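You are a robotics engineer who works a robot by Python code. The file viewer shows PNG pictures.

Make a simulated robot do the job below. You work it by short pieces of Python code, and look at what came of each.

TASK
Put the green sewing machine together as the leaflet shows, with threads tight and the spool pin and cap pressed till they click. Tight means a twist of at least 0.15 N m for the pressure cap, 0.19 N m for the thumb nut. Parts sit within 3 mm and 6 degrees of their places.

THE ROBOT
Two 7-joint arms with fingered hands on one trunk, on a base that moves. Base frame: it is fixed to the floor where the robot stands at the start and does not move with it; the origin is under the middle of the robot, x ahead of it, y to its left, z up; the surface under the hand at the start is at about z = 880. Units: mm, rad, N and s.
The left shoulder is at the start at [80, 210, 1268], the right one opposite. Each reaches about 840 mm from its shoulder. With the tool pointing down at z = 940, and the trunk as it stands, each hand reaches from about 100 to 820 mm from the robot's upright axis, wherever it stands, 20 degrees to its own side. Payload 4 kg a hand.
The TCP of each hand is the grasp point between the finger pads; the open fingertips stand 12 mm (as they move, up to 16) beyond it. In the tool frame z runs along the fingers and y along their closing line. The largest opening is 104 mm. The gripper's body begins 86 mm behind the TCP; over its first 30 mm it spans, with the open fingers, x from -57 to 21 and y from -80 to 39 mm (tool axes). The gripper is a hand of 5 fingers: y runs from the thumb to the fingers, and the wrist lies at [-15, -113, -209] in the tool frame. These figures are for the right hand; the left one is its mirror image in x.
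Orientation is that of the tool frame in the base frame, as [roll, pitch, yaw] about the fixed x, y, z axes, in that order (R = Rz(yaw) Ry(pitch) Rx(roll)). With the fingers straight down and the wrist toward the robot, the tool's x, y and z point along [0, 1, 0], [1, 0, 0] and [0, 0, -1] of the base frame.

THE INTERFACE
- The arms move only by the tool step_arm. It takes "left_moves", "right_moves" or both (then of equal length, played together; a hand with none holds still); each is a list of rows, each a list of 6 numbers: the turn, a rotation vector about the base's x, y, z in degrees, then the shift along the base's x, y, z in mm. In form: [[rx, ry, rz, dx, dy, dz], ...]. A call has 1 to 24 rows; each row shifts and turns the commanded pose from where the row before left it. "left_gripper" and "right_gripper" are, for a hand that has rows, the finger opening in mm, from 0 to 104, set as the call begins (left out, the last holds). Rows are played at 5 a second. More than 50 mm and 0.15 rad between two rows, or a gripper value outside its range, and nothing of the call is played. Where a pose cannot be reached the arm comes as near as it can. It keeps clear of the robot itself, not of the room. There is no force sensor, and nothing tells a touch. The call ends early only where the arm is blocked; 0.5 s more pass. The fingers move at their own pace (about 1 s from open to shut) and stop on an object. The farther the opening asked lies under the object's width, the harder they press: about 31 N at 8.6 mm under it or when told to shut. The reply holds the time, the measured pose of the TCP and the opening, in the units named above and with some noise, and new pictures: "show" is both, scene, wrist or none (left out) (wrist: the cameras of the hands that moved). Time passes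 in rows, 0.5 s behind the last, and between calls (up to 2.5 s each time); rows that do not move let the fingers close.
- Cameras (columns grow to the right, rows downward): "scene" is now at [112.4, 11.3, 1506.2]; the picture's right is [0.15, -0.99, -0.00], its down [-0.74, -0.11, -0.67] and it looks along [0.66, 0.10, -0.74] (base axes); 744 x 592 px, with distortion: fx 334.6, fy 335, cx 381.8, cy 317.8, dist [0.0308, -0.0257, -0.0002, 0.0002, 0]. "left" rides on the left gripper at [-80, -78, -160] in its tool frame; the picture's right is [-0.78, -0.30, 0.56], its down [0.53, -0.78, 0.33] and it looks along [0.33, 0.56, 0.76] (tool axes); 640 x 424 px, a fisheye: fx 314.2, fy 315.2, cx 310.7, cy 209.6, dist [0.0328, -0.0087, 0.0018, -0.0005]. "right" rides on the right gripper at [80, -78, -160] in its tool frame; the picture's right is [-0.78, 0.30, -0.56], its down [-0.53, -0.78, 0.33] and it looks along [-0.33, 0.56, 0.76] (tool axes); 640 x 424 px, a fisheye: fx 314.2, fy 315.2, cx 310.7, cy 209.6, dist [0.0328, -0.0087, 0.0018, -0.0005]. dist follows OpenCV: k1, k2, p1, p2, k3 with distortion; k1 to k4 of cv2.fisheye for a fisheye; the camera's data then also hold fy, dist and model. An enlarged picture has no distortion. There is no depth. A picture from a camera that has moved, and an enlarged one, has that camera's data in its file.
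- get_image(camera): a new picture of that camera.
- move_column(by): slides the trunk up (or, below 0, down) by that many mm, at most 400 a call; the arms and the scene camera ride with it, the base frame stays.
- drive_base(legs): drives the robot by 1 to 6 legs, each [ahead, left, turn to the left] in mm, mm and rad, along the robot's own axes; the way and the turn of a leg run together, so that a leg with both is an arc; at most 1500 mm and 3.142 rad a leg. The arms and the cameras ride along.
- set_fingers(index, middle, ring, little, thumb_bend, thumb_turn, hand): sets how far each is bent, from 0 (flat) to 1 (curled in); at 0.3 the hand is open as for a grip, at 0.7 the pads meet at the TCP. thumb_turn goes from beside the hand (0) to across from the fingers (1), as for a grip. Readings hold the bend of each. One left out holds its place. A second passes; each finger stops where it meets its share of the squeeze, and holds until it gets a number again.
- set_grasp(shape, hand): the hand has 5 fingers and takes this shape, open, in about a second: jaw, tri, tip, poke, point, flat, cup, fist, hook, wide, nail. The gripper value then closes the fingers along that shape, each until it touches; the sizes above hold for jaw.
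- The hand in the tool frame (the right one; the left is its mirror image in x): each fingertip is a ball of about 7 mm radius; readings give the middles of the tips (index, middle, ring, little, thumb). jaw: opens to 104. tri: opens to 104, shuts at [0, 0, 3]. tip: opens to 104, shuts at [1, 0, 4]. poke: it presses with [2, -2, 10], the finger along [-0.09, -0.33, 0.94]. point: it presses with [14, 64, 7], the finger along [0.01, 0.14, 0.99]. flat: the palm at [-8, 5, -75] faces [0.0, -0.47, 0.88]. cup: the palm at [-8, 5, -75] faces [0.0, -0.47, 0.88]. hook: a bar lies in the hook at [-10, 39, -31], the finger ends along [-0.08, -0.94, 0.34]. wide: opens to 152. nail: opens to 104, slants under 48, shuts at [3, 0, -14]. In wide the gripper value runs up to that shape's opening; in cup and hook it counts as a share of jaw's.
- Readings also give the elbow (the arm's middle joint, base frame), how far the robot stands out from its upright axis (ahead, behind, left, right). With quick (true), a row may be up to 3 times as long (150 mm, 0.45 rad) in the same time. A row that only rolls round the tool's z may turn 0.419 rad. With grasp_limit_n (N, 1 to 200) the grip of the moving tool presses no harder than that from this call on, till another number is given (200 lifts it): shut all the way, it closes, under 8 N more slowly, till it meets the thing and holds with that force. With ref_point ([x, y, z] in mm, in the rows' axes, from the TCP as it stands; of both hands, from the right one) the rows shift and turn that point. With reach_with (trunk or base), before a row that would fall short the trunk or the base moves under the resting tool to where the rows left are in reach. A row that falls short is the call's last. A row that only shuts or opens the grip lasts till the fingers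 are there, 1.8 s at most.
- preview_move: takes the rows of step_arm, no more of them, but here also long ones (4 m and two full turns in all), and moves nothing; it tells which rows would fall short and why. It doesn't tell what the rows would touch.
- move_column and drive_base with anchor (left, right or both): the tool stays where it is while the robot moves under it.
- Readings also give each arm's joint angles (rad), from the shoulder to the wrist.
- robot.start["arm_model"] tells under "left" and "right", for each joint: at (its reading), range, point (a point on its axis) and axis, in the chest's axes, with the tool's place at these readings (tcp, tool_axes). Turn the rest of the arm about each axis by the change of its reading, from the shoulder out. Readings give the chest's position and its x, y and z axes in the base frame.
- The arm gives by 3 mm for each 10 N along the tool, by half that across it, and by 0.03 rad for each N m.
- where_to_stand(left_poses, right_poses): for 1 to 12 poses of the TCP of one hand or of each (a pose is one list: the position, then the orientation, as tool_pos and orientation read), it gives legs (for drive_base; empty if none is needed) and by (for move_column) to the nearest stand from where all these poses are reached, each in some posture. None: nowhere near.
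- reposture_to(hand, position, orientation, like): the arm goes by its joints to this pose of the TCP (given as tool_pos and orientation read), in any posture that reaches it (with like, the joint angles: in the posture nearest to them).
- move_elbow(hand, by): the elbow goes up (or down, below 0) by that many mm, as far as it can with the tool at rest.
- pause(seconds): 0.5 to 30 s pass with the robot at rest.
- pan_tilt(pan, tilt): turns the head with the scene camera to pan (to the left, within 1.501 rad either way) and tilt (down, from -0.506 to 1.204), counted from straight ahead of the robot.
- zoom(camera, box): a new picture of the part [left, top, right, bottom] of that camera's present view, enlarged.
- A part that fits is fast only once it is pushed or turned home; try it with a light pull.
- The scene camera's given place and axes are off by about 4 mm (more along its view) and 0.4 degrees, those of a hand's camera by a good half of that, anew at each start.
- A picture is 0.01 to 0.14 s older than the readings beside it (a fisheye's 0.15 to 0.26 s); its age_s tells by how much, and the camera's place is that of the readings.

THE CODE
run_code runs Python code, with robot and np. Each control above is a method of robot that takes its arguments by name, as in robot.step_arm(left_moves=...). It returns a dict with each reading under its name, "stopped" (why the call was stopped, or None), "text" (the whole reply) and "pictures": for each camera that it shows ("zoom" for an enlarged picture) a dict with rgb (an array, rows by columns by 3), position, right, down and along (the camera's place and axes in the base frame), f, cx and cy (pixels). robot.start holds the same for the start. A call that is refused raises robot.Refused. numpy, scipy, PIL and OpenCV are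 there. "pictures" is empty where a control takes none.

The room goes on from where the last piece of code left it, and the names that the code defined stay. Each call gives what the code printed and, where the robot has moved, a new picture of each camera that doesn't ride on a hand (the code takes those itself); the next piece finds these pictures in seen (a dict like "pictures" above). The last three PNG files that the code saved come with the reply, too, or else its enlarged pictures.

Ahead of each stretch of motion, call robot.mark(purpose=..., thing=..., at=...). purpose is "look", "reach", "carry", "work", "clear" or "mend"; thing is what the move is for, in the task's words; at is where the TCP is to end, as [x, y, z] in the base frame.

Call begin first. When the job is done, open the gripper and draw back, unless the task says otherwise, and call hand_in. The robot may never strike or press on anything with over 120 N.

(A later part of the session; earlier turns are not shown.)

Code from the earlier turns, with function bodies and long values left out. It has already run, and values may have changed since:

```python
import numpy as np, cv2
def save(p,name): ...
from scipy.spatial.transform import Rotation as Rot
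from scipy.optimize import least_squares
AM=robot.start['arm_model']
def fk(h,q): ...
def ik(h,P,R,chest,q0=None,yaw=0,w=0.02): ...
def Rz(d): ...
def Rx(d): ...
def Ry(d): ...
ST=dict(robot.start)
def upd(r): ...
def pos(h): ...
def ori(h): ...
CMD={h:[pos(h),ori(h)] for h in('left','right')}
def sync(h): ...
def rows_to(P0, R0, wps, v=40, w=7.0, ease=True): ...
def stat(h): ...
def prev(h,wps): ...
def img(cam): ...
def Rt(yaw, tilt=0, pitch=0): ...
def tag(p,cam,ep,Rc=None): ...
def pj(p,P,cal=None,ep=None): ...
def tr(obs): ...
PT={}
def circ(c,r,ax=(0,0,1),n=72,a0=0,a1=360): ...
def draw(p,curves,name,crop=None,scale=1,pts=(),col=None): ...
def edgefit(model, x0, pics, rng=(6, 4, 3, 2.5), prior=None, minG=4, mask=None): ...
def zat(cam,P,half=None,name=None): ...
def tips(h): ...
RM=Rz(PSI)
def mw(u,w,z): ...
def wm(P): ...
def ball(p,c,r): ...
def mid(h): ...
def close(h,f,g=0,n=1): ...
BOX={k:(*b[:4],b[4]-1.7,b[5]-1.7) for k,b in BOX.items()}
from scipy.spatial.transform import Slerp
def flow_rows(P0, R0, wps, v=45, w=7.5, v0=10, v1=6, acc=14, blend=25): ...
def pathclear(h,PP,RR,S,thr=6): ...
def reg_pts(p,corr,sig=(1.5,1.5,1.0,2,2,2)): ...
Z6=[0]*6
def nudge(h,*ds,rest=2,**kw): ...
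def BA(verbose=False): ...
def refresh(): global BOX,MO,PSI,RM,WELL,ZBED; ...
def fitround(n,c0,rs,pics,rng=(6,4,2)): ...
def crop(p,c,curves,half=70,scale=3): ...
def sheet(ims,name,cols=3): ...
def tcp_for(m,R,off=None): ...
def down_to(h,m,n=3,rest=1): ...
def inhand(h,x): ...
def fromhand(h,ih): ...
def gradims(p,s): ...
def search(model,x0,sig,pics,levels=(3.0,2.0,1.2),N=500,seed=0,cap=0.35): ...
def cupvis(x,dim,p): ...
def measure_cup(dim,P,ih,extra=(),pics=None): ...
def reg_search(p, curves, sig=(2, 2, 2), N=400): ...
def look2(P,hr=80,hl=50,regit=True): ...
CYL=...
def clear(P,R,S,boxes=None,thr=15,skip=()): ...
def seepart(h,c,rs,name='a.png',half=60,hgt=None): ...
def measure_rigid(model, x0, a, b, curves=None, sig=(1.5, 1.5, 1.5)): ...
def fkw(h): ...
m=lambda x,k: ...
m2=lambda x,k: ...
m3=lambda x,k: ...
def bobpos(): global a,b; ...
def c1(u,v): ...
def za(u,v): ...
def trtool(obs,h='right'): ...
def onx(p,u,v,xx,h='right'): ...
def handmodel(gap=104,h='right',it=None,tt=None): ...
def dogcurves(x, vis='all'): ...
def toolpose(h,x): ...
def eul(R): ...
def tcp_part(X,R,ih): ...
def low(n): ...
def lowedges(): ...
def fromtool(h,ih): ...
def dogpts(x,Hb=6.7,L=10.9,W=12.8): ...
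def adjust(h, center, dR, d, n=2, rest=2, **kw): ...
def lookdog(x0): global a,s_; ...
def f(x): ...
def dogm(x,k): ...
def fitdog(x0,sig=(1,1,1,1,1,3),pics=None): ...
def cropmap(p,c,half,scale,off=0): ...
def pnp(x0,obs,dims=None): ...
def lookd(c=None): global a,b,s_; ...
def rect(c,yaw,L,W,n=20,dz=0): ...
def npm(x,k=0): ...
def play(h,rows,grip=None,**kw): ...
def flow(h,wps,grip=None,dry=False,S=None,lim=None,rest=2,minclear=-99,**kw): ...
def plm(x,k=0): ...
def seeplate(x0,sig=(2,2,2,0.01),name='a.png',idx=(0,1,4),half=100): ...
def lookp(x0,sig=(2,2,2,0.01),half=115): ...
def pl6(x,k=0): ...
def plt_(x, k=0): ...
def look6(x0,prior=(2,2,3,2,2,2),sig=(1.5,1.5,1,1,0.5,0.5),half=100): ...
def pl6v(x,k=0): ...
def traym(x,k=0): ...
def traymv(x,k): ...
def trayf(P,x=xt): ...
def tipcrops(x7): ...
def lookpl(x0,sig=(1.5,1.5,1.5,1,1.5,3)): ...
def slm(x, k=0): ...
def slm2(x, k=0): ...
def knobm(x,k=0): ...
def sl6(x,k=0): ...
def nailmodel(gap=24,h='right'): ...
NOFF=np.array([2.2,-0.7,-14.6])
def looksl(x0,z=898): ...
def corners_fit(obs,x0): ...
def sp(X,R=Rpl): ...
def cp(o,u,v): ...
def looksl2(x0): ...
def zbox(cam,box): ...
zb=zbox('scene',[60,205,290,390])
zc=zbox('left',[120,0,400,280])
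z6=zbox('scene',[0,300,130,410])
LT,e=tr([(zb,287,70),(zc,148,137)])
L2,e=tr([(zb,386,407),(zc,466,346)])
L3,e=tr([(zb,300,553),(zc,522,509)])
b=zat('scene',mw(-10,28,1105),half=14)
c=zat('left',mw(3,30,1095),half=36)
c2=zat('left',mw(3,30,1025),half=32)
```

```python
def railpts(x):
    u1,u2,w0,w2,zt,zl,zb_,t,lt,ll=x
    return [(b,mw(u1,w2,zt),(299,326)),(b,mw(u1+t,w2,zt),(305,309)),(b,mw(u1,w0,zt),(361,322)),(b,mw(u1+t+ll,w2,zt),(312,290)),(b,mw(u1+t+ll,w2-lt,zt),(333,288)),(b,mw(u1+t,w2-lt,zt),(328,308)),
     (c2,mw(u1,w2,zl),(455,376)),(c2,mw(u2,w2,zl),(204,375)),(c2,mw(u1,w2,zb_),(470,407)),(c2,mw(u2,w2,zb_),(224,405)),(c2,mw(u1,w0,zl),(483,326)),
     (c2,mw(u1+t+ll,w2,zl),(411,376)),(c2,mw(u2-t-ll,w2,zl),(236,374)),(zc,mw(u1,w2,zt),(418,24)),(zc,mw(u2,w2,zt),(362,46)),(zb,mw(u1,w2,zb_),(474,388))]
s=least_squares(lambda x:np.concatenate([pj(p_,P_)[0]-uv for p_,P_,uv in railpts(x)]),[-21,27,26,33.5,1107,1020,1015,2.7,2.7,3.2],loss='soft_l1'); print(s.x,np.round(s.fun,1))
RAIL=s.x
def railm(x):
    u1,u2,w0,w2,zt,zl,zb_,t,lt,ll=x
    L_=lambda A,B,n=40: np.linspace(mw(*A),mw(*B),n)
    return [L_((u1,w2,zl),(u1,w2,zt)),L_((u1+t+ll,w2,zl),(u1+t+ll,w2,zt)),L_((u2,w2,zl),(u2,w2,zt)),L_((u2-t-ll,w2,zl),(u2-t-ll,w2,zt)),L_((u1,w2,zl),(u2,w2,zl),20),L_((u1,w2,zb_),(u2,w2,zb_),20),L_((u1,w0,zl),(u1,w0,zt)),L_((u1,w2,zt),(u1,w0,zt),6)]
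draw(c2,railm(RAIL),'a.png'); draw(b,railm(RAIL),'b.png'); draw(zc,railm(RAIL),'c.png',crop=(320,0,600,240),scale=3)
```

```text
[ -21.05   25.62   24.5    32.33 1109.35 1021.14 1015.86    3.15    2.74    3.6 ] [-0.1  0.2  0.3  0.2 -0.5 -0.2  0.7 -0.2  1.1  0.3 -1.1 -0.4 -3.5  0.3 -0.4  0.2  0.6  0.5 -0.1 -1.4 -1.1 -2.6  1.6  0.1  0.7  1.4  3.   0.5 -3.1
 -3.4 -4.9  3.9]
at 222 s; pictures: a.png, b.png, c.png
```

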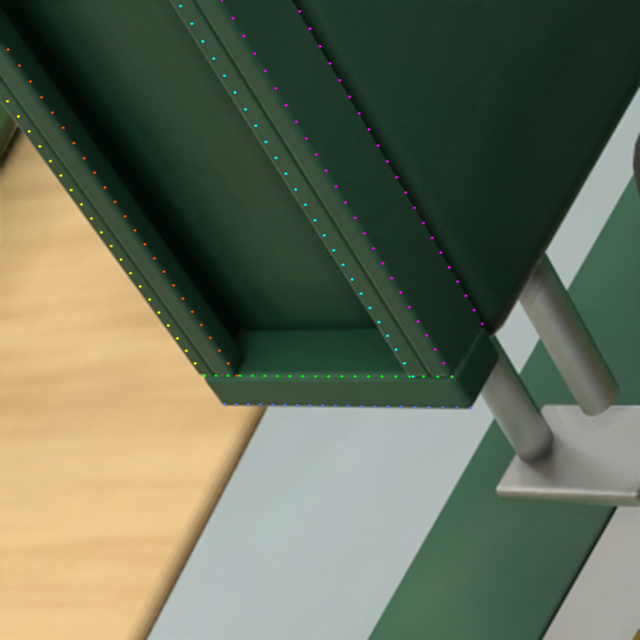

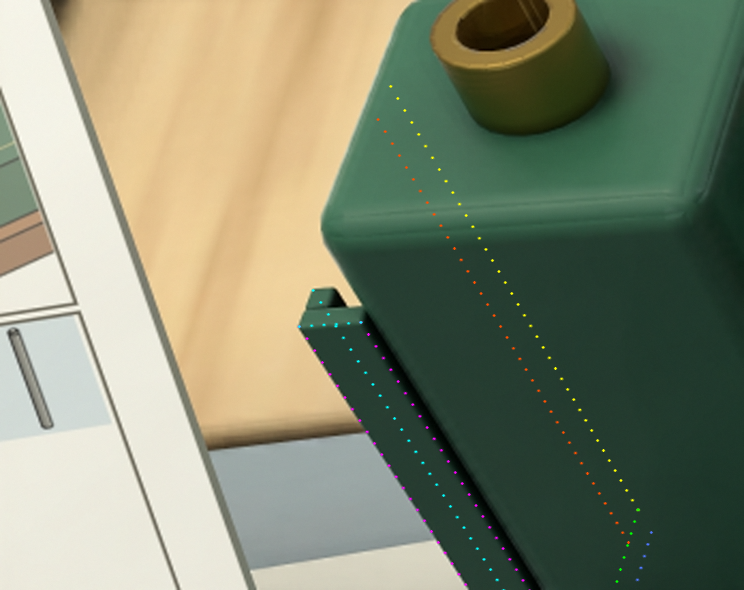

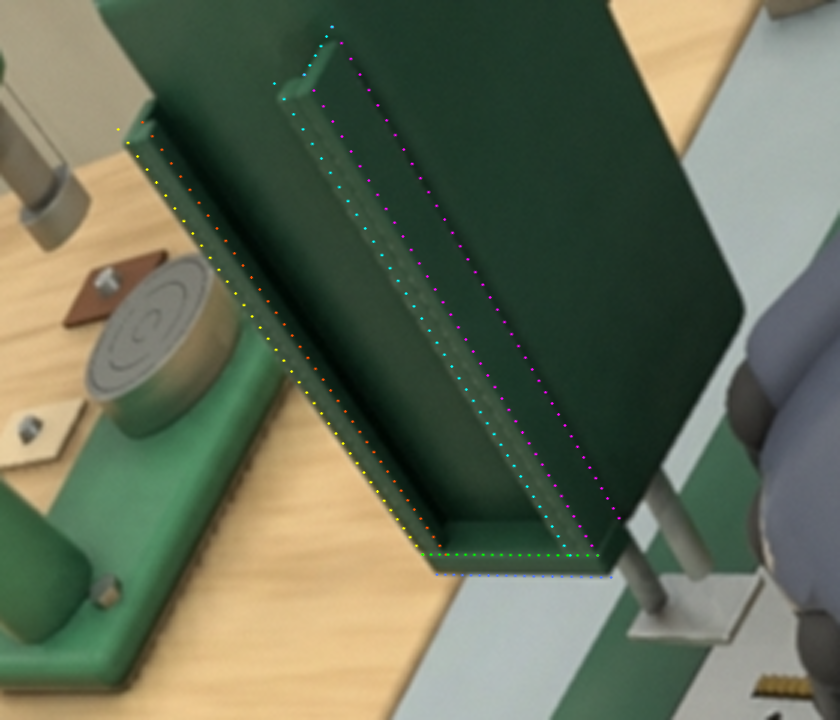

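```python
def leafclear(P,R,S):
    W=np.array(P)+S[:,:3]@R.T; n=np.array([-248,0,152.]); n/=np.linalg.norm(n); t=np.array([152,0,248.]); t/=np.linalg.norm(t)
    D=W-[656,455,896]; s=D@t; dn=D@n
    d=np.sqrt(np.maximum(-D[:,1],0)**2+np.maximum(s-292,0)**2+np.maximum(dn,0)**2)-S[:,3]; i=d.argmin(); return round(float(d[i]),1),[int(v) for v in S[i,:3]]
BOX['rail']=(-21,25.6,24.5,32.3,1016,1108); BOX['head']=(-22,27,-25,24.5,1017,1124)
L='left'; SL=nailmodel(24,L); LOFF=NOFF*[-1,1,1]; qL=np.array(ST['left_joint angles']); rgL=np.array(AM[L]['range']); CH=np.array(ST['chest position'])
def Rface(tilt): # plate normal +w, tool y up
    z=RM@[0,-1,0.]; y=np.array([0,0,1.]); return np.c_[np.cross(y,z),y,z]@Ry(tilt)
fk_=trayf([528.9,-82.3,906.3]); print(fk_)
for tl in(15,22,28,35):
    R=Rt(-109.5,tl); P=tcp_for([fk_[0],fk_[1],902],R,LOFF); q,e=ik(L,P,R,CH,qL); print(tl,'pick',round(e,1),np.round(q,2),clear(P,R,SL,thr=12,skip=('fpknob',)),np.round(P+R@[15,-113,-209]))
    for zz in(1162,1110,1072):
        R=Rface(tl); P=tcp_for(mw(2.3,37.5,zz),R,LOFF); q,e=ik(L,P,R,CH,q); print('   ',zz,round(e,1),np.round(q,2),'marg',round(np.minimum(q-rgL[:,0],rgL[:,1]-q).min(),2),leafclear(P,R,SL),np.round(P+R@[15,-113,-209]),np.round(fk(L,q)[2][3]+CH) if len(fk(L,q))>2 else '')
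```

```text
[523.93 -82.95 906.3 ]
15 pick 0.0 [-0.33  0.99 -1.18  0.96  1.21 -0.89 -0.93] {} [ 530.   34. 1094.]
    1162 0.0 [ 0.43  0.91 -0.07  0.52  2.26 -1.84 -1.54] marg 0.17 (28.2, [15, -113, -209]) [ 673.  591. 1050.] [ 396.  476. 1070.]
    1110 0.0 [ 0.43  0.97 -0.1   0.24  2.23 -1.97 -1.73] marg 0.04 (1.0, [15, -113, -209]) [673. 591. 998.] [ 407.  481. 1084.]
    1072 10.3 [ 0.46  1.   -0.81  0.1   2.85 -2.   -1.88] marg 0.01 (-18.9, [15, -113, -209]) [673. 591. 960.] [ 405.  502. 1095.]
22 pick 0.0 [-0.28  0.95 -1.23  1.06  1.06 -0.81 -0.87] {} [ 508.   42. 1089.]
    1162 0.0 [ 0.31  0.81  0.32  0.72  1.99 -1.79 -1.48] marg 0.21 (48.3, [15, -113, -209]) [ 649.  588. 1050.] [ 389.  437. 1049.]
    1110 0.0 [ 0.34  0.83  0.3   0.51  1.95 -1.88 -1.65] marg 0.13 (21.1, [15, -113, -209]) [649. 588. 998.] [ 390.  445. 1053.]
    1072 0.0 [ 0.39  0.89  0.26  0.26  1.91 -1.96 -1.83] marg 0.05 (1.3, [15, -113, -209]) [649. 588. 960.] [ 399.  460. 1066.]
28 pick 0.0 [-0.25  0.91 -1.26  1.14  0.91 -0.75 -0.81] {} [ 490.   48. 1082.]
    1162 0.0 [ 0.42  0.71  0.03  0.85  2.2  -1.61 -1.54] marg 0.39 (65.2, [15, -113, -209]) [ 629.  583. 1050.] [ 358.  454. 1030.]
    1110 0.0 [ 0.43  0.72  0.02  0.67  2.19 -1.72 -1.68] marg 0.29 (38.0, [15, -113, -209]) [629. 583. 998.] [ 359.  456. 1031.]
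    1072 0.0 [ 0.43  0.76  0.01  0.48  2.17 -1.8  -1.81] marg 0.2 (18.2, [15, -113, -209]) [629. 583. 960.] [ 366.  460. 1037.]
35 pick 0.0 [-0.2   0.91 -1.38  1.21  0.75 -0.64 -0.68] {} [ 470.   55. 1071.]
    1162 0.0 [ 0.64  0.65 -0.38  1.    2.45 -1.39 -1.66] marg 0.42 (77.0, [15, -62, -128]) [ 607.  575. 1050.] [ 321.  485. 1019.]
    1110 0.0 [ 0.62  0.64 -0.38  0.83  2.46 -1.51 -1.78] marg 0.4 (49.8, [15, -62, -128]) [607. 575. 998.] [ 322.  481. 1017.]
    1072 0.0 [ 0.59  0.65 -0.38  0.67  2.47 -1.6  -1.88] marg 0.39 (30.0, [15, -62, -128]) [607. 575. 960.] [ 328.  480. 1020.]
at 222 s; pictures: none, as the robot has not moved
```

```python
def flow2(wr,wl,delay_l=0,delay_r=0,gr=None,gl=None,Sr=None,Sl=None,rest=2,dry=False,minclear=-3,kr={},kl={},**kw):
    out={}
    for hh,wps,dl,S_,k_ in(('right',wr,delay_r,Sr,kr),('left',wl,delay_l,Sl,kl)):
        rows,PP,RR=flow_rows(*CMD[hh],wps,**k_)
        c=pathclear(hh,PP,RR,S_ if S_ is not None else handmodel(ST[hh+'_finger_gap'],hh))
        t=robot.preview_move(**{hh+'_moves':[[float(x) for x in r_] for r_ in rows_to(*CMD[hh],list(zip(PP,RR))[1:][::-1][::max(1,int(np.ceil(len(PP)/24)))][::-1],v=1e4,w=1e3)[0]]})['text'].split('\n')[0]
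        print(hh,'rows',len(rows),'near',c,'|',t); out[hh]=([Z6]*dl+rows,t,c)
    if dry: return
    if not all(o[1].startswith('every row') and all(v[0]>=minclear for v in o[2].values()) for o in out.values()): raise RuntimeError('not played')
    n=max(len(o[0]) for o in out.values())+rest
    rr=out['right'][0]+[Z6]*(n-len(out['right'][0])); rl=out['left'][0]+[Z6]*(n-len(out['left'][0]))
    for i in range(0,n,24):
        a_={'right_moves':[[float(x) for x in r_] for r_ in rr[i:i+24]],'left_moves':[[float(x) for x in r_] for r_ in rl[i:i+24]]}
        if i==0:
            if gr is not None: a_['right_gripper']=float(gr)
            if gl is not None: a_['left_gripper']=float(gl)
        r=upd(robot.step_arm(**a_,**kw))
        bad=[l for l in r['text'].split('\n') if 'out of reach' in l or 'short' in l or 'block' in l]
        if r['stopped'] or bad: print(bad); sync('right'); sync('left'); raise RuntimeError('move ended early')
        for hh,rows in(('right',rr),('left',rl)):
            for row in rows[i:i+24]: CMD[hh]=[CMD[hh][0]+np.array(row[3:]),Rot.from_rotvec(np.radians(row[:3])).as_matrix()@CMD[hh][1]]
    for hh in('right','left'): stat(hh); print('elbow',ST[hh+'_elbow'],ST[hh+'_joint angles'])
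CYL.pop('slknob',None); BOX['knob2']=(-68,-54,-7,7,935,946)
psp=trayf([535.06,-255.6,910.4]); P0,R0=CMD['right']; RR_=Rt(55,-10); RL_=Rt(-109.5,30)
wr=[(P0+RM@[-4,0,18],R0),(mw(-100,-40,975),R0),([565,40,1000],Rt(56,-25)),(tcp_for([psp[0],psp[1],965],RR_,NOFF),RR_)]
PL=tcp_for([fk_[0],fk_[1],918],RL_,LOFF)
wl=[([505,430,1060],Rt(-55,8)),([490,170,1020],Rt(-85,20)),(PL+[-6,16,36],RL_),(PL,RL_)]
print(CMD['left'][0],pos('left'))
K=dict(v=48,v0=10,v1=7,acc=15,blend=40)
flow2(wr,wl,delay_r=1,delay_l=5,Sr=nailmodel(28),Sl=nailmodel(26,L),dry=True,kr=K,kl=K)
```

```text
[ 560.  600. 1050.] [ 562.   601.1 1052.2]
right rows 18 near {'bedR': (2.7, [1, -46, -23], 0), 'bedF': (4.8, [1, -46, -23], 0), 'knob2': (4.2, [1, -21, -15], 0)} | every row is in reach
left rows 19 near {} | left hand would fall short: row 6, 7, 8, 9, 10, 11, 12, 13, 14, 15, 16, 17, 18, 19 (row 6: the arm would meet the other arm; short by 16.0 mm and 0.035 rad; another posture of the arm reaches the last pose; with reach_with the robot looks for a place from which the rows are in reach)
at 222 s; pictures: scene
```

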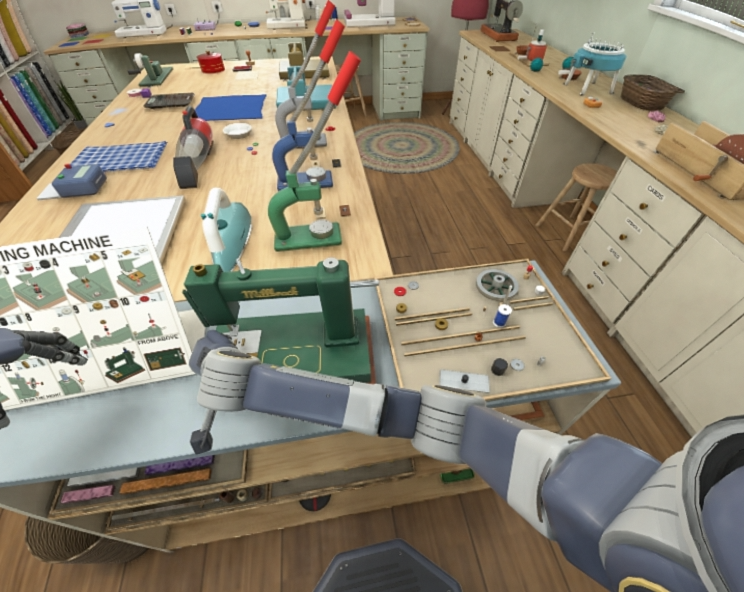

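```python
def flow2(wr,wl,delay_l=0,delay_r=0,gr=None,gl=None,Sr=None,Sl=None,rest=2,dry=False,minclear=-3,kr={},kl={},**kw):
    out={}
    for hh,wps,dl,S_,k_ in(('right',wr,delay_r,Sr,kr),('left',wl,delay_l,Sl,kl)):
        rows,PP,RR=flow_rows(*CMD[hh],wps,**k_)
        c=pathclear(hh,PP,RR,S_ if S_ is not None else handmodel(ST[hh+'_finger_gap'],hh)); print(hh,'rows',len(rows),'near',c)
        out[hh]=[[Z6]*dl+rows,[(PP[0],RR[0])]*dl+list(zip(PP,RR))[1:],c]
    n=max(len(o[0]) for o in out.values()); st=int(np.ceil(n/24)); pv={}
    for hh,o in out.items():
        o[1]+=[o[1][-1]]*(n-len(o[1])); pv[hh+'_moves']=[[float(x) for x in r_] for r_ in rows_to(*CMD[hh],o[1][::-1][::st][::-1],v=1e4,w=1e3)[0]]
    t=robot.preview_move(**pv)['text'].split('\n')[0]; print(t)
    if dry: return
    if not t.startswith('every row') or any(v[0]<minclear for o in out.values() for v in o[2].values()): raise RuntimeError('not played')
    n+=rest
    rr=out['right'][0]+[Z6]*(n-len(out['right'][0])); rl=out['left'][0]+[Z6]*(n-len(out['left'][0]))
    for i in range(0,n,24):
        a_={'right_moves':[[float(x) for x in r_] for r_ in rr[i:i+24]],'left_moves':[[float(x) for x in r_] for r_ in rl[i:i+24]]}
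        if i==0:
            if gr is not None: a_['right_gripper']=float(gr)
            if gl is not None: a_['left_gripper']=float(gl)
        r=upd(robot.step_arm(**a_,**kw))
        bad=[l for l in r['text'].split('\n') if 'out of reach' in l or 'short' in l or 'block' in l]
        if r['stopped'] or bad: print(bad); sync('right'); sync('left'); raise RuntimeError('move ended early')
        for hh,rows in(('right',rr),('left',rl)):
            for row in rows[i:i+24]: CMD[hh]=[CMD[hh][0]+np.array(row[3:]),Rot.from_rotvec(np.radians(row[:3])).as_matrix()@CMD[hh][1]]
    for hh in('right','left'): stat(hh); print('elbow',ST[hh+'_elbow'],ST[hh+'_joint angles'])
flow2(wr,wl,delay_r=1,delay_l=5,Sr=nailmodel(28),Sl=nailmodel(26,L),dry=True,kr=K,kl=K)
```

```text
right rows 18 near {'bedR': (2.7, [1, -46, -23], 0), 'bedF': (4.8, [1, -46, -23], 0), 'knob2': (4.2, [1, -21, -15], 0)}
left rows 19 near {}
every row is in reach
at 222 s; pictures: scene
```

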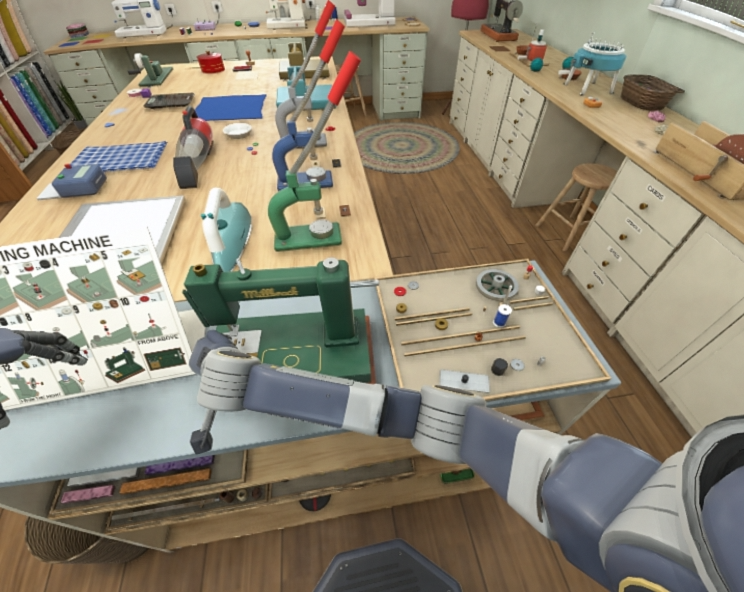

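```python
robot.mark(purpose='reach',thing='face plate',at=[float(v) for v in PL-[0,0,16]])
upd(robot.set_grasp(shape='nail',hand=L))
flow2(wr,wl,delay_r=2,delay_l=5,gr=26,gl=26,Sr=nailmodel(28),Sl=nailmodel(26,L),kr=K,kl=K)
print(ST['left_fingertips'],mid(L))
a=zat('left',[fk_[0],fk_[1],897],half=130); T=tips(L)
def fpm(x,k=0):  # centre,yaw,L,W,knob h
    return rect(x[:3],x[3],x[4],x[5],n=25)+[circ([x[0],x[1],x[2]+x[6]],5.9,n=40)]
xf=search(fpm,[523.9,-83,893.4,70.5,98.6,39.4,12],[2,2,0.7,1,0.3,0.3,1],[a],N=500); xf=edgefit(fpm,xf,[a],rng=(3,2),prior=[9,9,3,9,1,1,9])
draw(a,fpm(xf)+[ball(a,T[i],7) for i in (0,4)],'a.png'); print((T[[0,4]]-xf[:3])@Rz(xf[3]))
b=zat('scene',mw(-30,0,936),half=45); save(b,'b.png'); c=zat('right',[fk_[0],fk_[1],897],half=70); draw(c,fpm(xf)+[ball(c,T[i],7) for i in (0,4)],'c.png')
```

```text
right rows 18 near {'bedR': (2.7, [1, -46, -23], 0), 'bedF': (4.8, [1, -46, -23], 0), 'knob2': (4.2, [1, -21, -15], 0)}
left rows 19 near {}
every row is in reach
right t 231.1 pos [ 536.3 -257.7  953.9] dev [1.   0.64 2.9 ] rot dev [ 0.12  0.02 -0.03] gap 26.2
elbow [246.2, -182.3, 1007.9] [1.143, 0.585, -0.424, 1.529, 0.946, -1.847, -1.415]
left t 231.1 pos [532.8 -87.1 907.7] dev [ 0.43 -0.42  1.24] rot dev [ 0.13 -0.01  0.09] gap 26.1
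elbow [432.8, 345.1, 1088.0] [-0.195, 0.946, -1.326, 1.229, 0.874, -0.754, -0.723]
[[-1.2, 20.2, -14.0], [9.3, -3.0, -47.0], [24.6, -7.4, -55.8], [37.8, -9.4, -61.8], [-1.9, -21.1, -14.8]] [524.89 -83.86 919.4 ]
search [522.63 -80.46 892.69  70.76  98.26  39.25  14.92] 119.0
fit [522.71 -80.4  892.48  70.56  98.13  38.9   14.23] med res 0.19 n 137
[[-23.19  -3.73  26.7 ]
 [ 18.11  -2.7   27.14]]
at 231 s; pictures: scene, a.png, b.png, c.png
```

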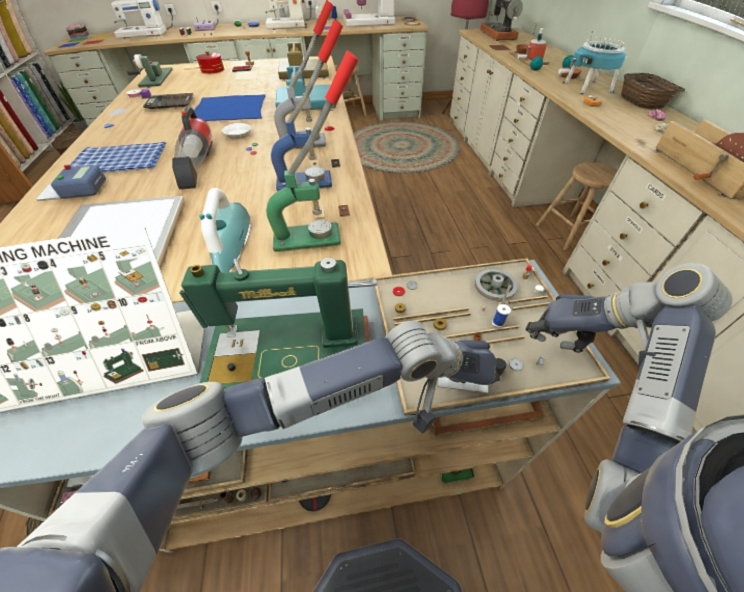

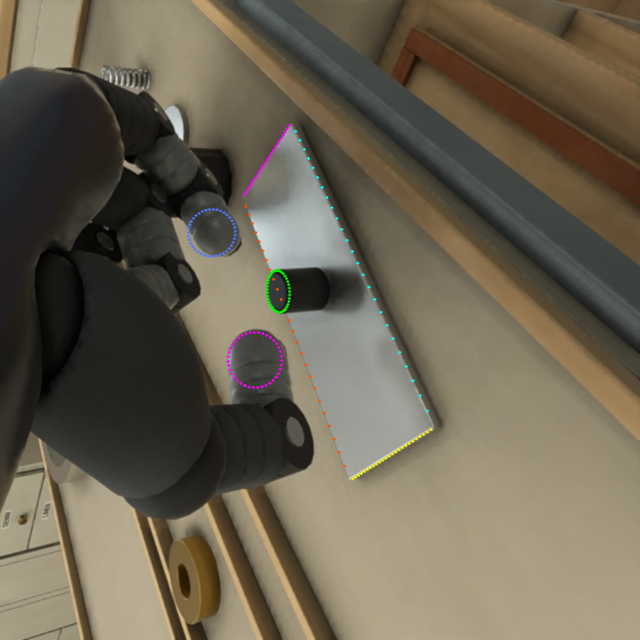

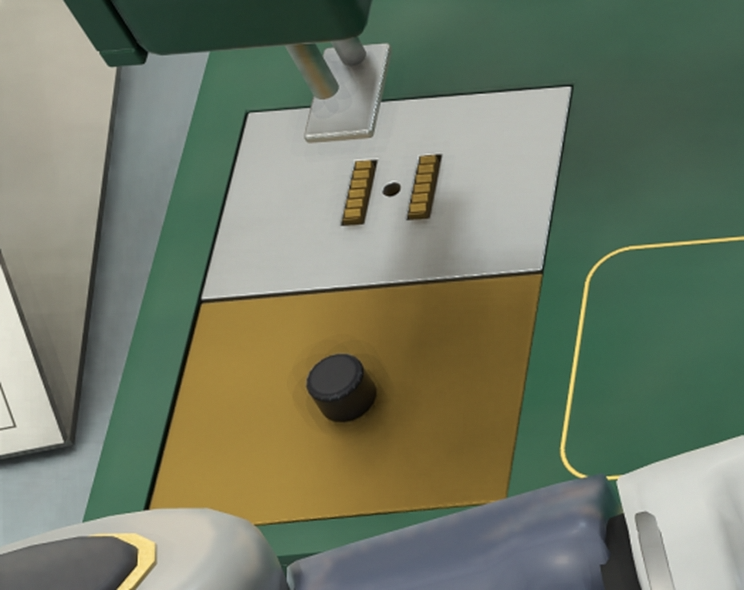

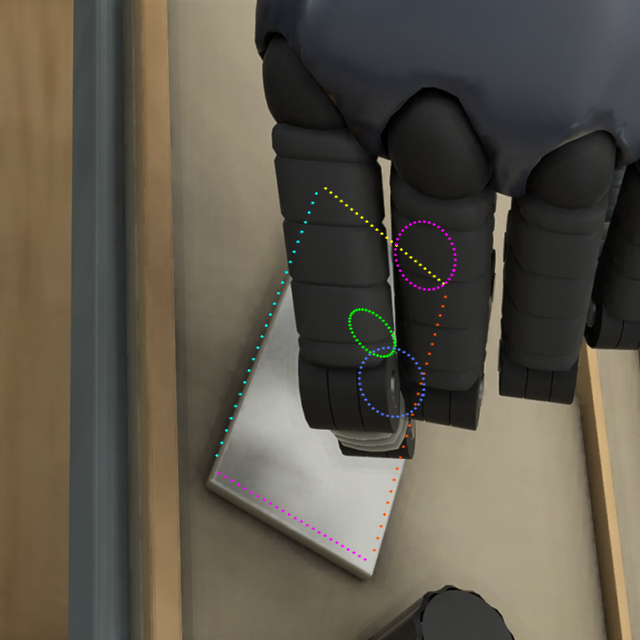

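```python
d=Rz(70.56)@np.array([2.5,2.8,0])
nudge(L,d*0.7+[0,0,-9],d*0.3+[0,0,-6],(0,0,-3),rest=2)
def lookfp(x0):
    a=zat('left',x0[:3]+[0,0,4],half=135); a2=zat('left',x0[:3]+[0,0,6],half=55); T=tips(L)
    x=search(fpm,x0,[1.5,1.5,1,1,0.01,0.01,0.01],[a],N=300); x=edgefit(fpm,x,[a],rng=(3,2),prior=[9,9,3,9,0.01,0.01,0.3])
    draw(a,fpm(x),'b.png'); draw(a2,fpm(x)+[circ(x[:3],7,n=40)]+[ball(a2,T[i],7) for i in (0,4)],'a.png',pts=[T[0],T[4],mid(L)]); print((T[[0,4]]-x[:3])@Rz(x[3])); return x
xf=lookfp(xf)
```

```text
left t 232.2 pos [531.4 -83.2 888.8] dev [0.84 0.19 0.34] rot dev [0.1  0.06 0.29] gap 26.1
search [522.39 -79.53 891.56  71.2   98.14  38.9   14.21] 105.1
fit [522.24 -79.6  891.63  70.55  98.14  38.9   14.23] med res 0.22 n 124
[[-20.59  -1.9    8.68]
 [ 20.7   -0.71   9.08]]
at 232 s; pictures: scene, b.png, a.png
```

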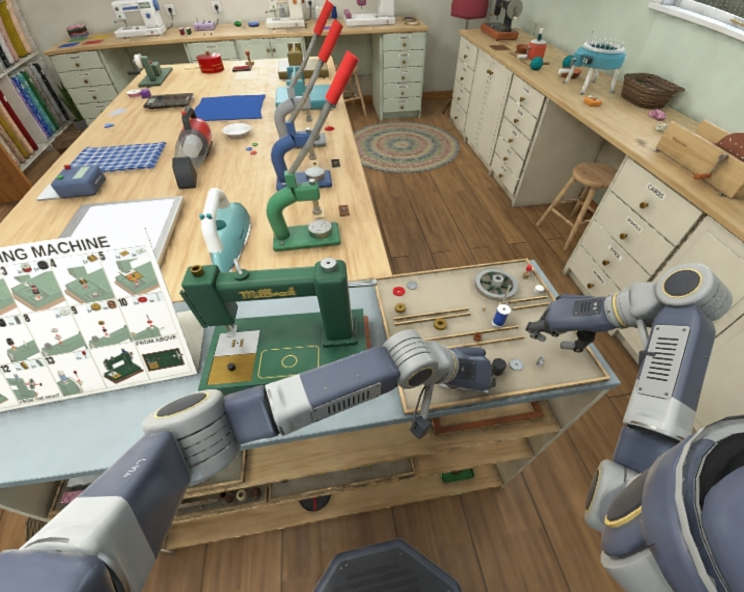

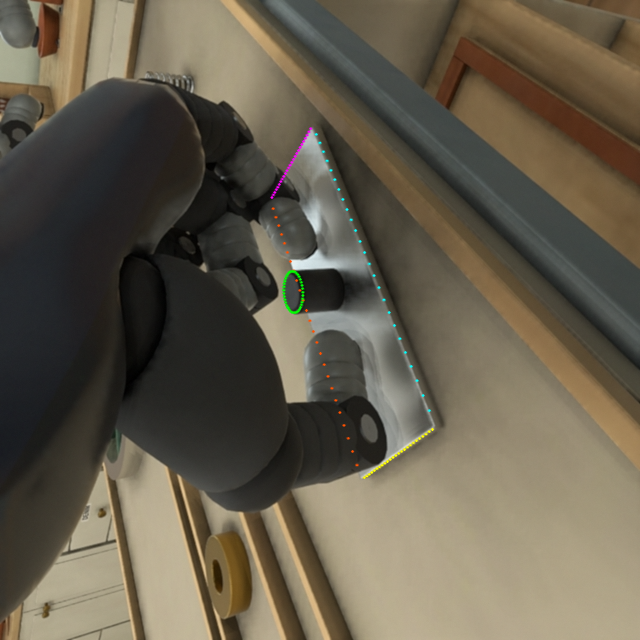

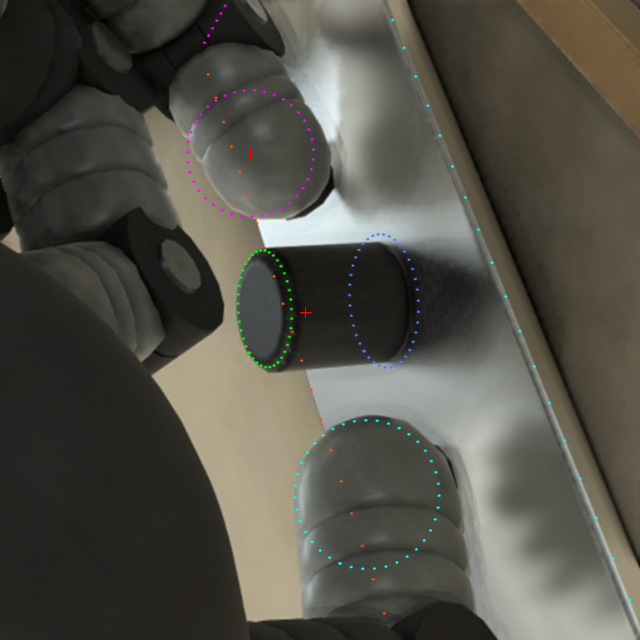

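```python
robot.mark(purpose='carry',thing='face plate',at=list(mw(10,24,1072)))
close(L,13,n=1)
nudge(L,(0,0,6),(-1,2,10),rest=2)
def fp6(x,k=0):
    R=Rz(x[3])@Ry(x[5])@Rx(x[4]); return [c@R.T+x[:3] for c in rect([0,0,0],0,98.2,39.0,n=25)+[circ([0,0,14.2],5.9,n=30)]]
a=zat('left',mid(L)-[0,0,6],half=135); T=tips(L)
xf6=search(fp6,np.r_[mid(L)-[0,0,8.5],70.5,0,0],[1.5,1.5,1.5,2,3,3],[a],N=800); xf6=edgefit(fp6,xf6,[a],rng=(3,2))
R6=Rz(xf6[3])@Ry(xf6[5])@Rx(xf6[4]); print((T[[0,4]]-xf6[:3])@R6,ST['left_fingertips'])
draw(a,fp6(xf6),'a.png'); c=zat('right',xf6[:3],half=70); draw(c,fp6(xf6),'c.png')
```

```text
left t 233.9 pos [531.2 -83.4 888.9] dev [ 0.64 -0.01  0.44] rot dev [0.   0.1  0.29] gap 8.5
tips [-3.2, 9.9, -14.0] [-3.2, -13.4, -15.7] mid [522.17 -78.39 900.18]
left t 235.2 pos [531.2 -81.1 905.4] dev [1.64 0.29 0.94] rot dev [0.1  0.06 0.29] gap 6.4
search [523.59 -75.76 908.96  69.2    1.31  -3.8 ] 96.8
fit [523.8  -75.99 908.57  69.23   1.77  -3.86] med res 0.24 n 111
[[-12.2    1.18   6.76]
 [ 10.74   1.38   8.05]] [[-4.1, 10.2, -12.9], [9.2, -2.6, -59.5], [24.9, -3.5, -64.7], [36.9, -6.5, -70.8], [-2.3, -12.6, -15.1]]
at 235 s; pictures: scene, a.png, c.png
```

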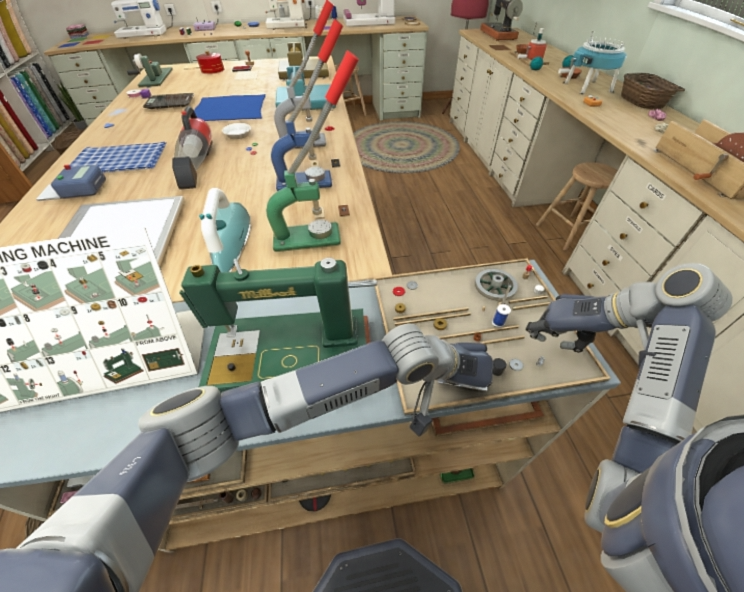

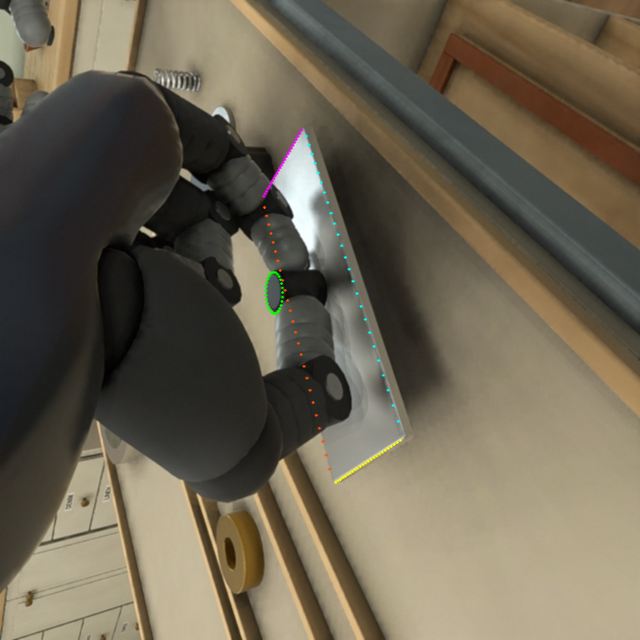

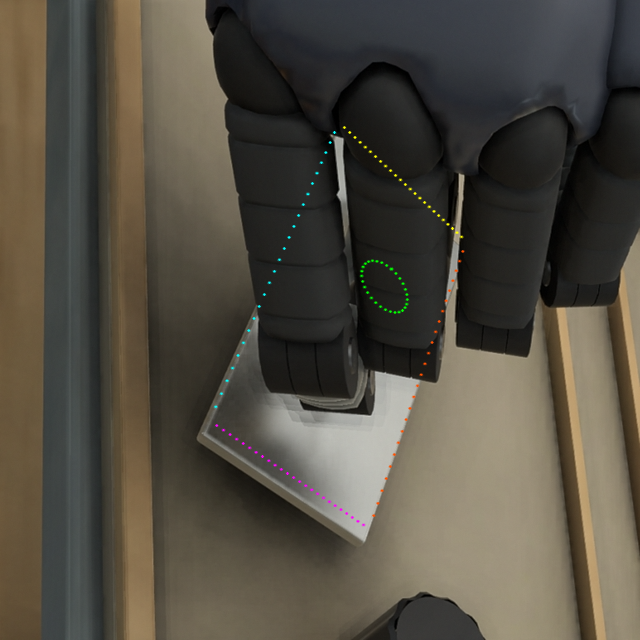

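```python
ihf=(ori(L).T@(xf6[:3]-pos(L)), ori(L).T@R6)
U_,W_,Z_=RM[:,0],RM[:,1],np.array([0,0,1.])
RF=np.c_[-Z_,-U_,W_]; print(np.linalg.det(RF))
RLf=RF@ihf[1].T; P0,R0=CMD[L]
Rm=Slerp([0,1],Rot.from_matrix(np.array([R0,RLf])))([0.1,0.5,0.92]).as_matrix()
def fpp(X,R=RLf): return (tcp_part(X,R,ihf),R)
SLp=np.vstack([nailmodel(12,L)]+[np.r_[ihf[0]+ihf[1]@[x_,y_,-1.5],1.5][None] for x_ in(-48,-24,0,24,48) for y_ in(-18,0,18)])
wl=[fpp([512,-30,975],Rm[0]),fpp([500,190,1085],Rm[1]),fpp(mw(-95,60,1165),Rm[2]),fpp(mw(-15,55,1170)),fpp(mw(2.3,35,1167))]
CYL.pop('fpknob',None)
flow(L,wl,S=SLp,v=48,v0=12,v1=6,acc=15,blend=45,dry=True)
print([leafclear(*w_,SLp) for w_ in wl])
prev(L,wl+[fpp(mw(2.3,28.6,1160)),fpp(mw(2.3,28.6,1115)),fpp(mw(2.3,28.6,1070))]); print(leafclear(*fpp(mw(2.3,28.6,1070)),SLp))
```

```text
1.0000000000000002
rows 18 near {} | every row is in reach
[(393.1, [15, -113, -209]), (251.9, [15, -96, -182]), (153.9, [11, -49, 1]), (88.2, [15, -62, -128]), (73.6, [15, -62, -128])]
every row is in reach
left fingertips at the last pose, as now bent (base frame): [[686.0, 395.0, 1082.0], [677.0, 441.0, 1067.0], [689.0, 453.0, 1064.0], [697.0, 464.0, 1061.0], [686.0, 396.0, 1059.0]]
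(23.5, [15, -62, -128])
at 235 s; pictures: scene
```

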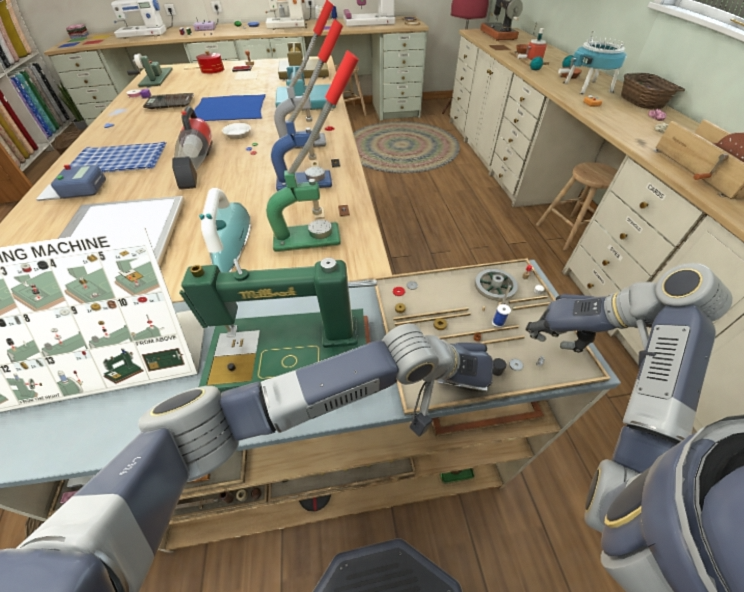

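```python
flow(L,wl,S=SLp,v=48,v0=12,v1=6,acc=15,blend=45)
def fpv(x,k=0,t=3.0):  # x: centre of outer face in machine frame, small turns about u,w,z (deg)
    R=RM@Rot.from_rotvec(np.radians(x[3:6])).as_matrix()@RM.T@RF; C=mw(*x[:3])
    o=[c@R.T+C for c in rect([0,0,0],0,98.2,39.0,n=25)]; i_=[c@R.T+C for c in rect([0,0,-t],0,98.2,39.0,n=25)]
    return o+i_
def fpnow():
    C=pos(L)+ori(L)@ihf[0]; R=ori(L)@ihf[1]; return np.r_[wm(C),np.degrees(Rot.from_matrix(RM.T@R@RF.T@RM).as_rotvec())]
x0=fpnow(); print(x0)
a=zat('left',mw(2.3,30,1140),half=150); b=zat('scene',mw(2.3,30,1150),half=52)
draw(a,fpv(x0)[:4]+railm(RAIL),'a.png'); draw(b,fpv(x0)[4:]+railm(RAIL)[:2],'b.png')
```

```text
rows 18 near {} | every row is in reach
left t 240.1 pos [ 696.6  391.3 1169.2] dev [ 1.2   0.65 -0.16] rot dev [ 0.21  0.07 -0.06] gap 6.1
elbow [322.9, 495.5, 1022.5] [0.674, 0.686, -0.447, 0.955, 2.539, -1.415, -1.604]
[   3.43   35.79 1166.86    0.2     0.09   -0.06]
at 240 s; pictures: scene, a.png, b.png
```

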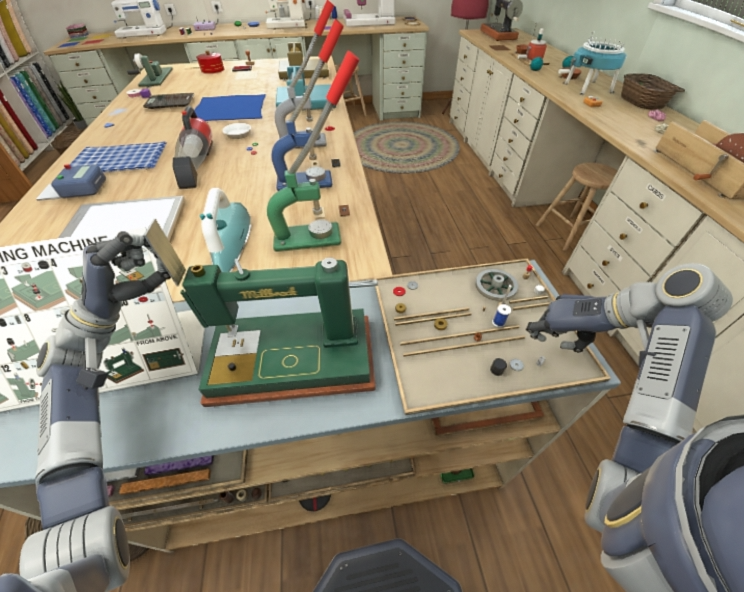

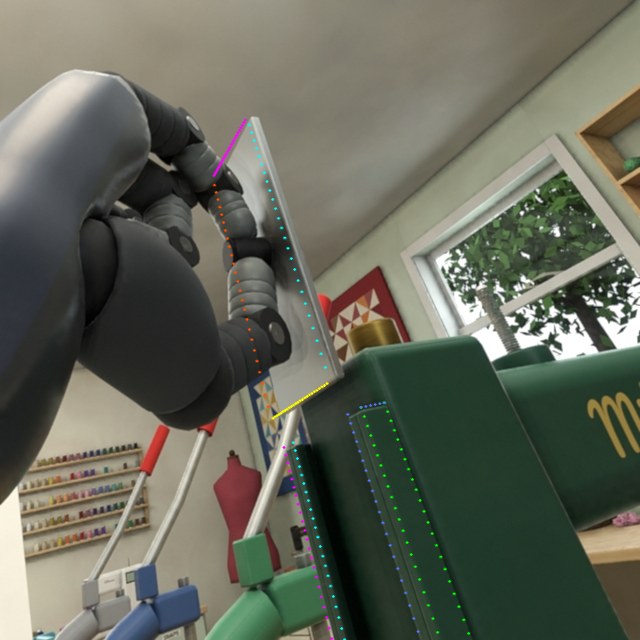

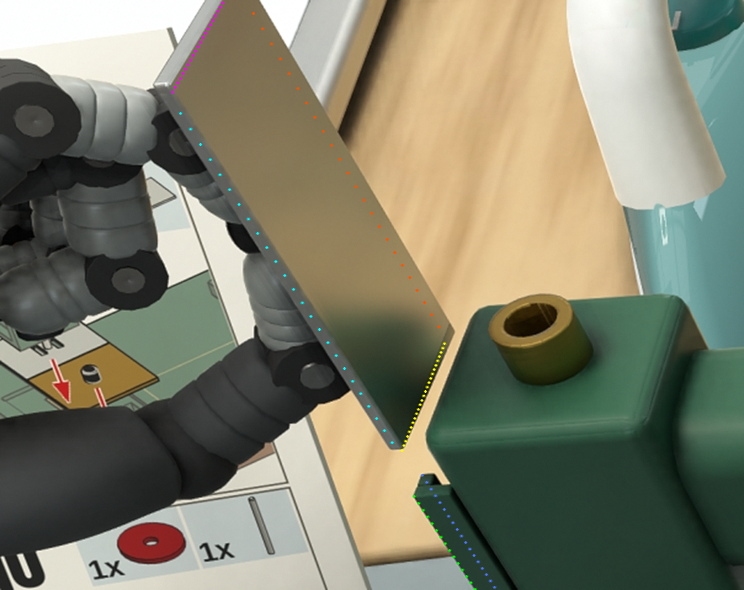

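```python
a2=zat('left',mw(2.3,30,1112),half=48); b2=zat('scene',mw(0,30,1117),half=14); save(a2,'a.png'); save(b2,'b.png')
a3=zat('left',mw(2.3,35,1205),half=40); save(a3,'c.png')
```

```text
at 240 s; pictures: a.png, b.png, c.png
```

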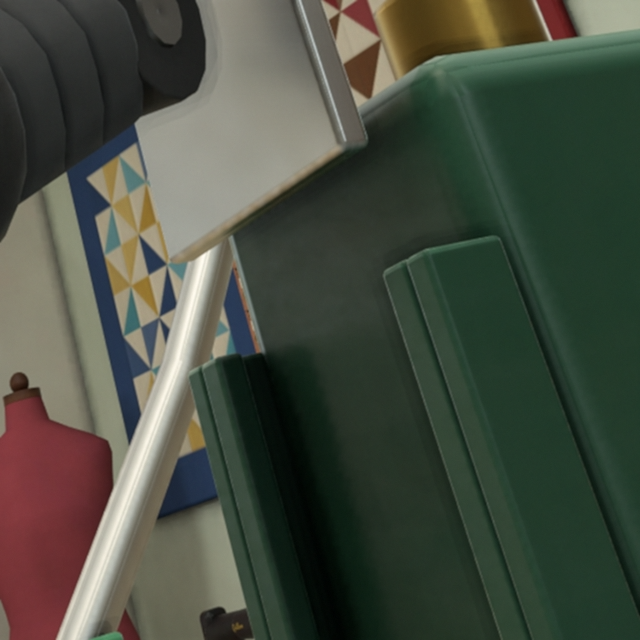

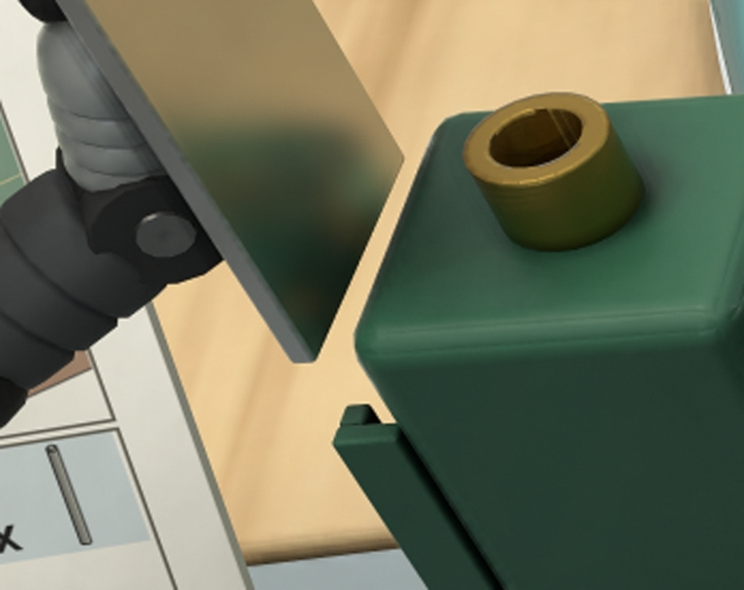

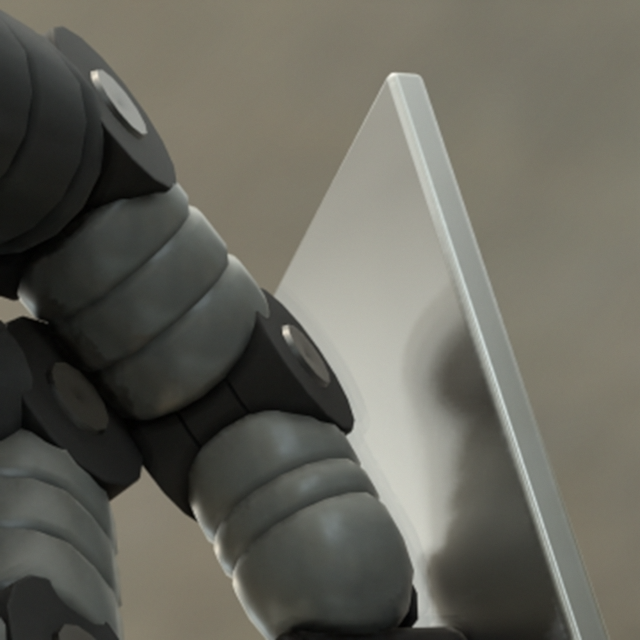

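```python
def fpc(x,sx,sy,inner,t=3.0,Wd=39.0):  # sx=+1 bottom, sy=+1 front
    R=RM@Rot.from_rotvec(np.radians(x[3:6])).as_matrix()@RM.T@RF; return mw(*x[:3])+R@[sx*49.1,sy*Wd/2,-t*inner]
def jres(y):
    x=y[:6]; t_,Wd=y[6:8]; u1,u2,w0,w2,zt,t,lt,ll=y[8:16]; e=y[16:19]
    O=[(a2,mw(u1,w2,zt),(427,250)),(a2,mw(u1+t,w2,zt),(405,261)),(a2,mw(u1+t+ll,w2,zt),(383,273)),(a2,mw(u1,w0,zt),(499,236)),(a2,mw(u2,w2,zt),(189,372)),(a2,mw(u2-t,w2,zt),(203,366)),(a2,mw(u2-t-ll,w2,zt),(218,359)),(a2,mw(u2-t-ll,w2-lt,zt),(240,354)),(a2,mw(u2-t,w0,zt),(264,353)),
       (a2,fpc(x,1,1,0,t_,Wd),(343,147)),(a2,fpc(x,1,1,1,t_,Wd),(368,143)),(a2,fpc(x,1,-1,0,t_,Wd),(170,259)),(a3,fpc(x,-1,1,0,t_,Wd),(390,73)),(a3,fpc(x,-1,1,1,t_,Wd),(421,74)),
       (b2,mw(u1,w2,zt),(333,443)),(b2,mw(u1,w0,zt),(395,439)),(b2,mw(u1+t+ll,w2,zt),(346,406)),(b2,mw(u1+t+ll,w2-lt,zt),(369,404)),(b2,fpc(x,1,1,0,t_,Wd),(293,363)),(b2,fpc(x,1,1,1,t_,Wd),(315,362)),(b2,fpc(x,1,-1,1,t_,Wd),(405,158)),(b,fpc(x,-1,1,0,t_,Wd),(153,85)),(b,fpc(x,-1,1,1,t_,Wd),(170,84))]
    return np.r_[np.concatenate([pj(p_,P_-(e if p_ in(a2,a3) else 0) if False else P_-(e if (p_ is a2 or p_ is a3) else 0))[0]-uv for p_,P_,uv in O]),e/1.5*1.5,(y[8:13]-RAIL[:5])/1.5,(Wd-39)*3]
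s=least_squares(jres,np.r_[x0,3,39,RAIL[:5],RAIL[7:],0,0,0],loss='soft_l1',f_scale=1.5); y=s.x
print('plate',y[:8]); print('rail',y[8:16],'cam',y[16:]); print(np.round(s.fun,1))
print('slot u',y[8]+y[13],y[9]-y[13],'w',y[10],y[11]-y[14])
for sx in(1,-1):
    for sy in(1,-1): print(sx,sy,wm(fpc(y,sx,sy,1,y[6],y[7])))
```

```text
plate [   1.99   32.62 1169.89   -0.04   -0.07   -2.05    2.83   38.99]
rail [ -22.19   24.38   23.8    31.62 1110.38    3.37    2.76    3.58] cam [-2.18  0.7   1.9 ]
[ 0.2  1.3  1.1  1.   1.4 -0.  -0.3  1.1 -1.4  0.8 -1.2 -0.4 -0.7 -1.3  0.2 -1.3  1.1 -1.4 -0.7 -0.7  0.3 -1.1  0.1  1.2  0.1 -0.5 -0.5  0.7 -0.4
  0.1 -0.7 -0.4  1.  -0.5 -0.4 -0.1 -0.2 -0.9  0.2 -0.9  0.1  0.4  1.6  3.9 -0.4  4.3 -2.2  0.7  1.9 -0.8 -0.8 -0.5 -0.5  0.7 -0. ]
slot u -18.818403605586088 21.014381284372387 w 23.801391502399127 28.864310475013948
1 1 [ -17.53   30.45 1120.76]
1 -1 [  21.43   29.05 1120.81]
-1 1 [ -17.66   30.53 1218.96]
-1 -1 [  21.3    29.13 1219.01]
at 240 s; pictures: none, as the robot has not moved
```

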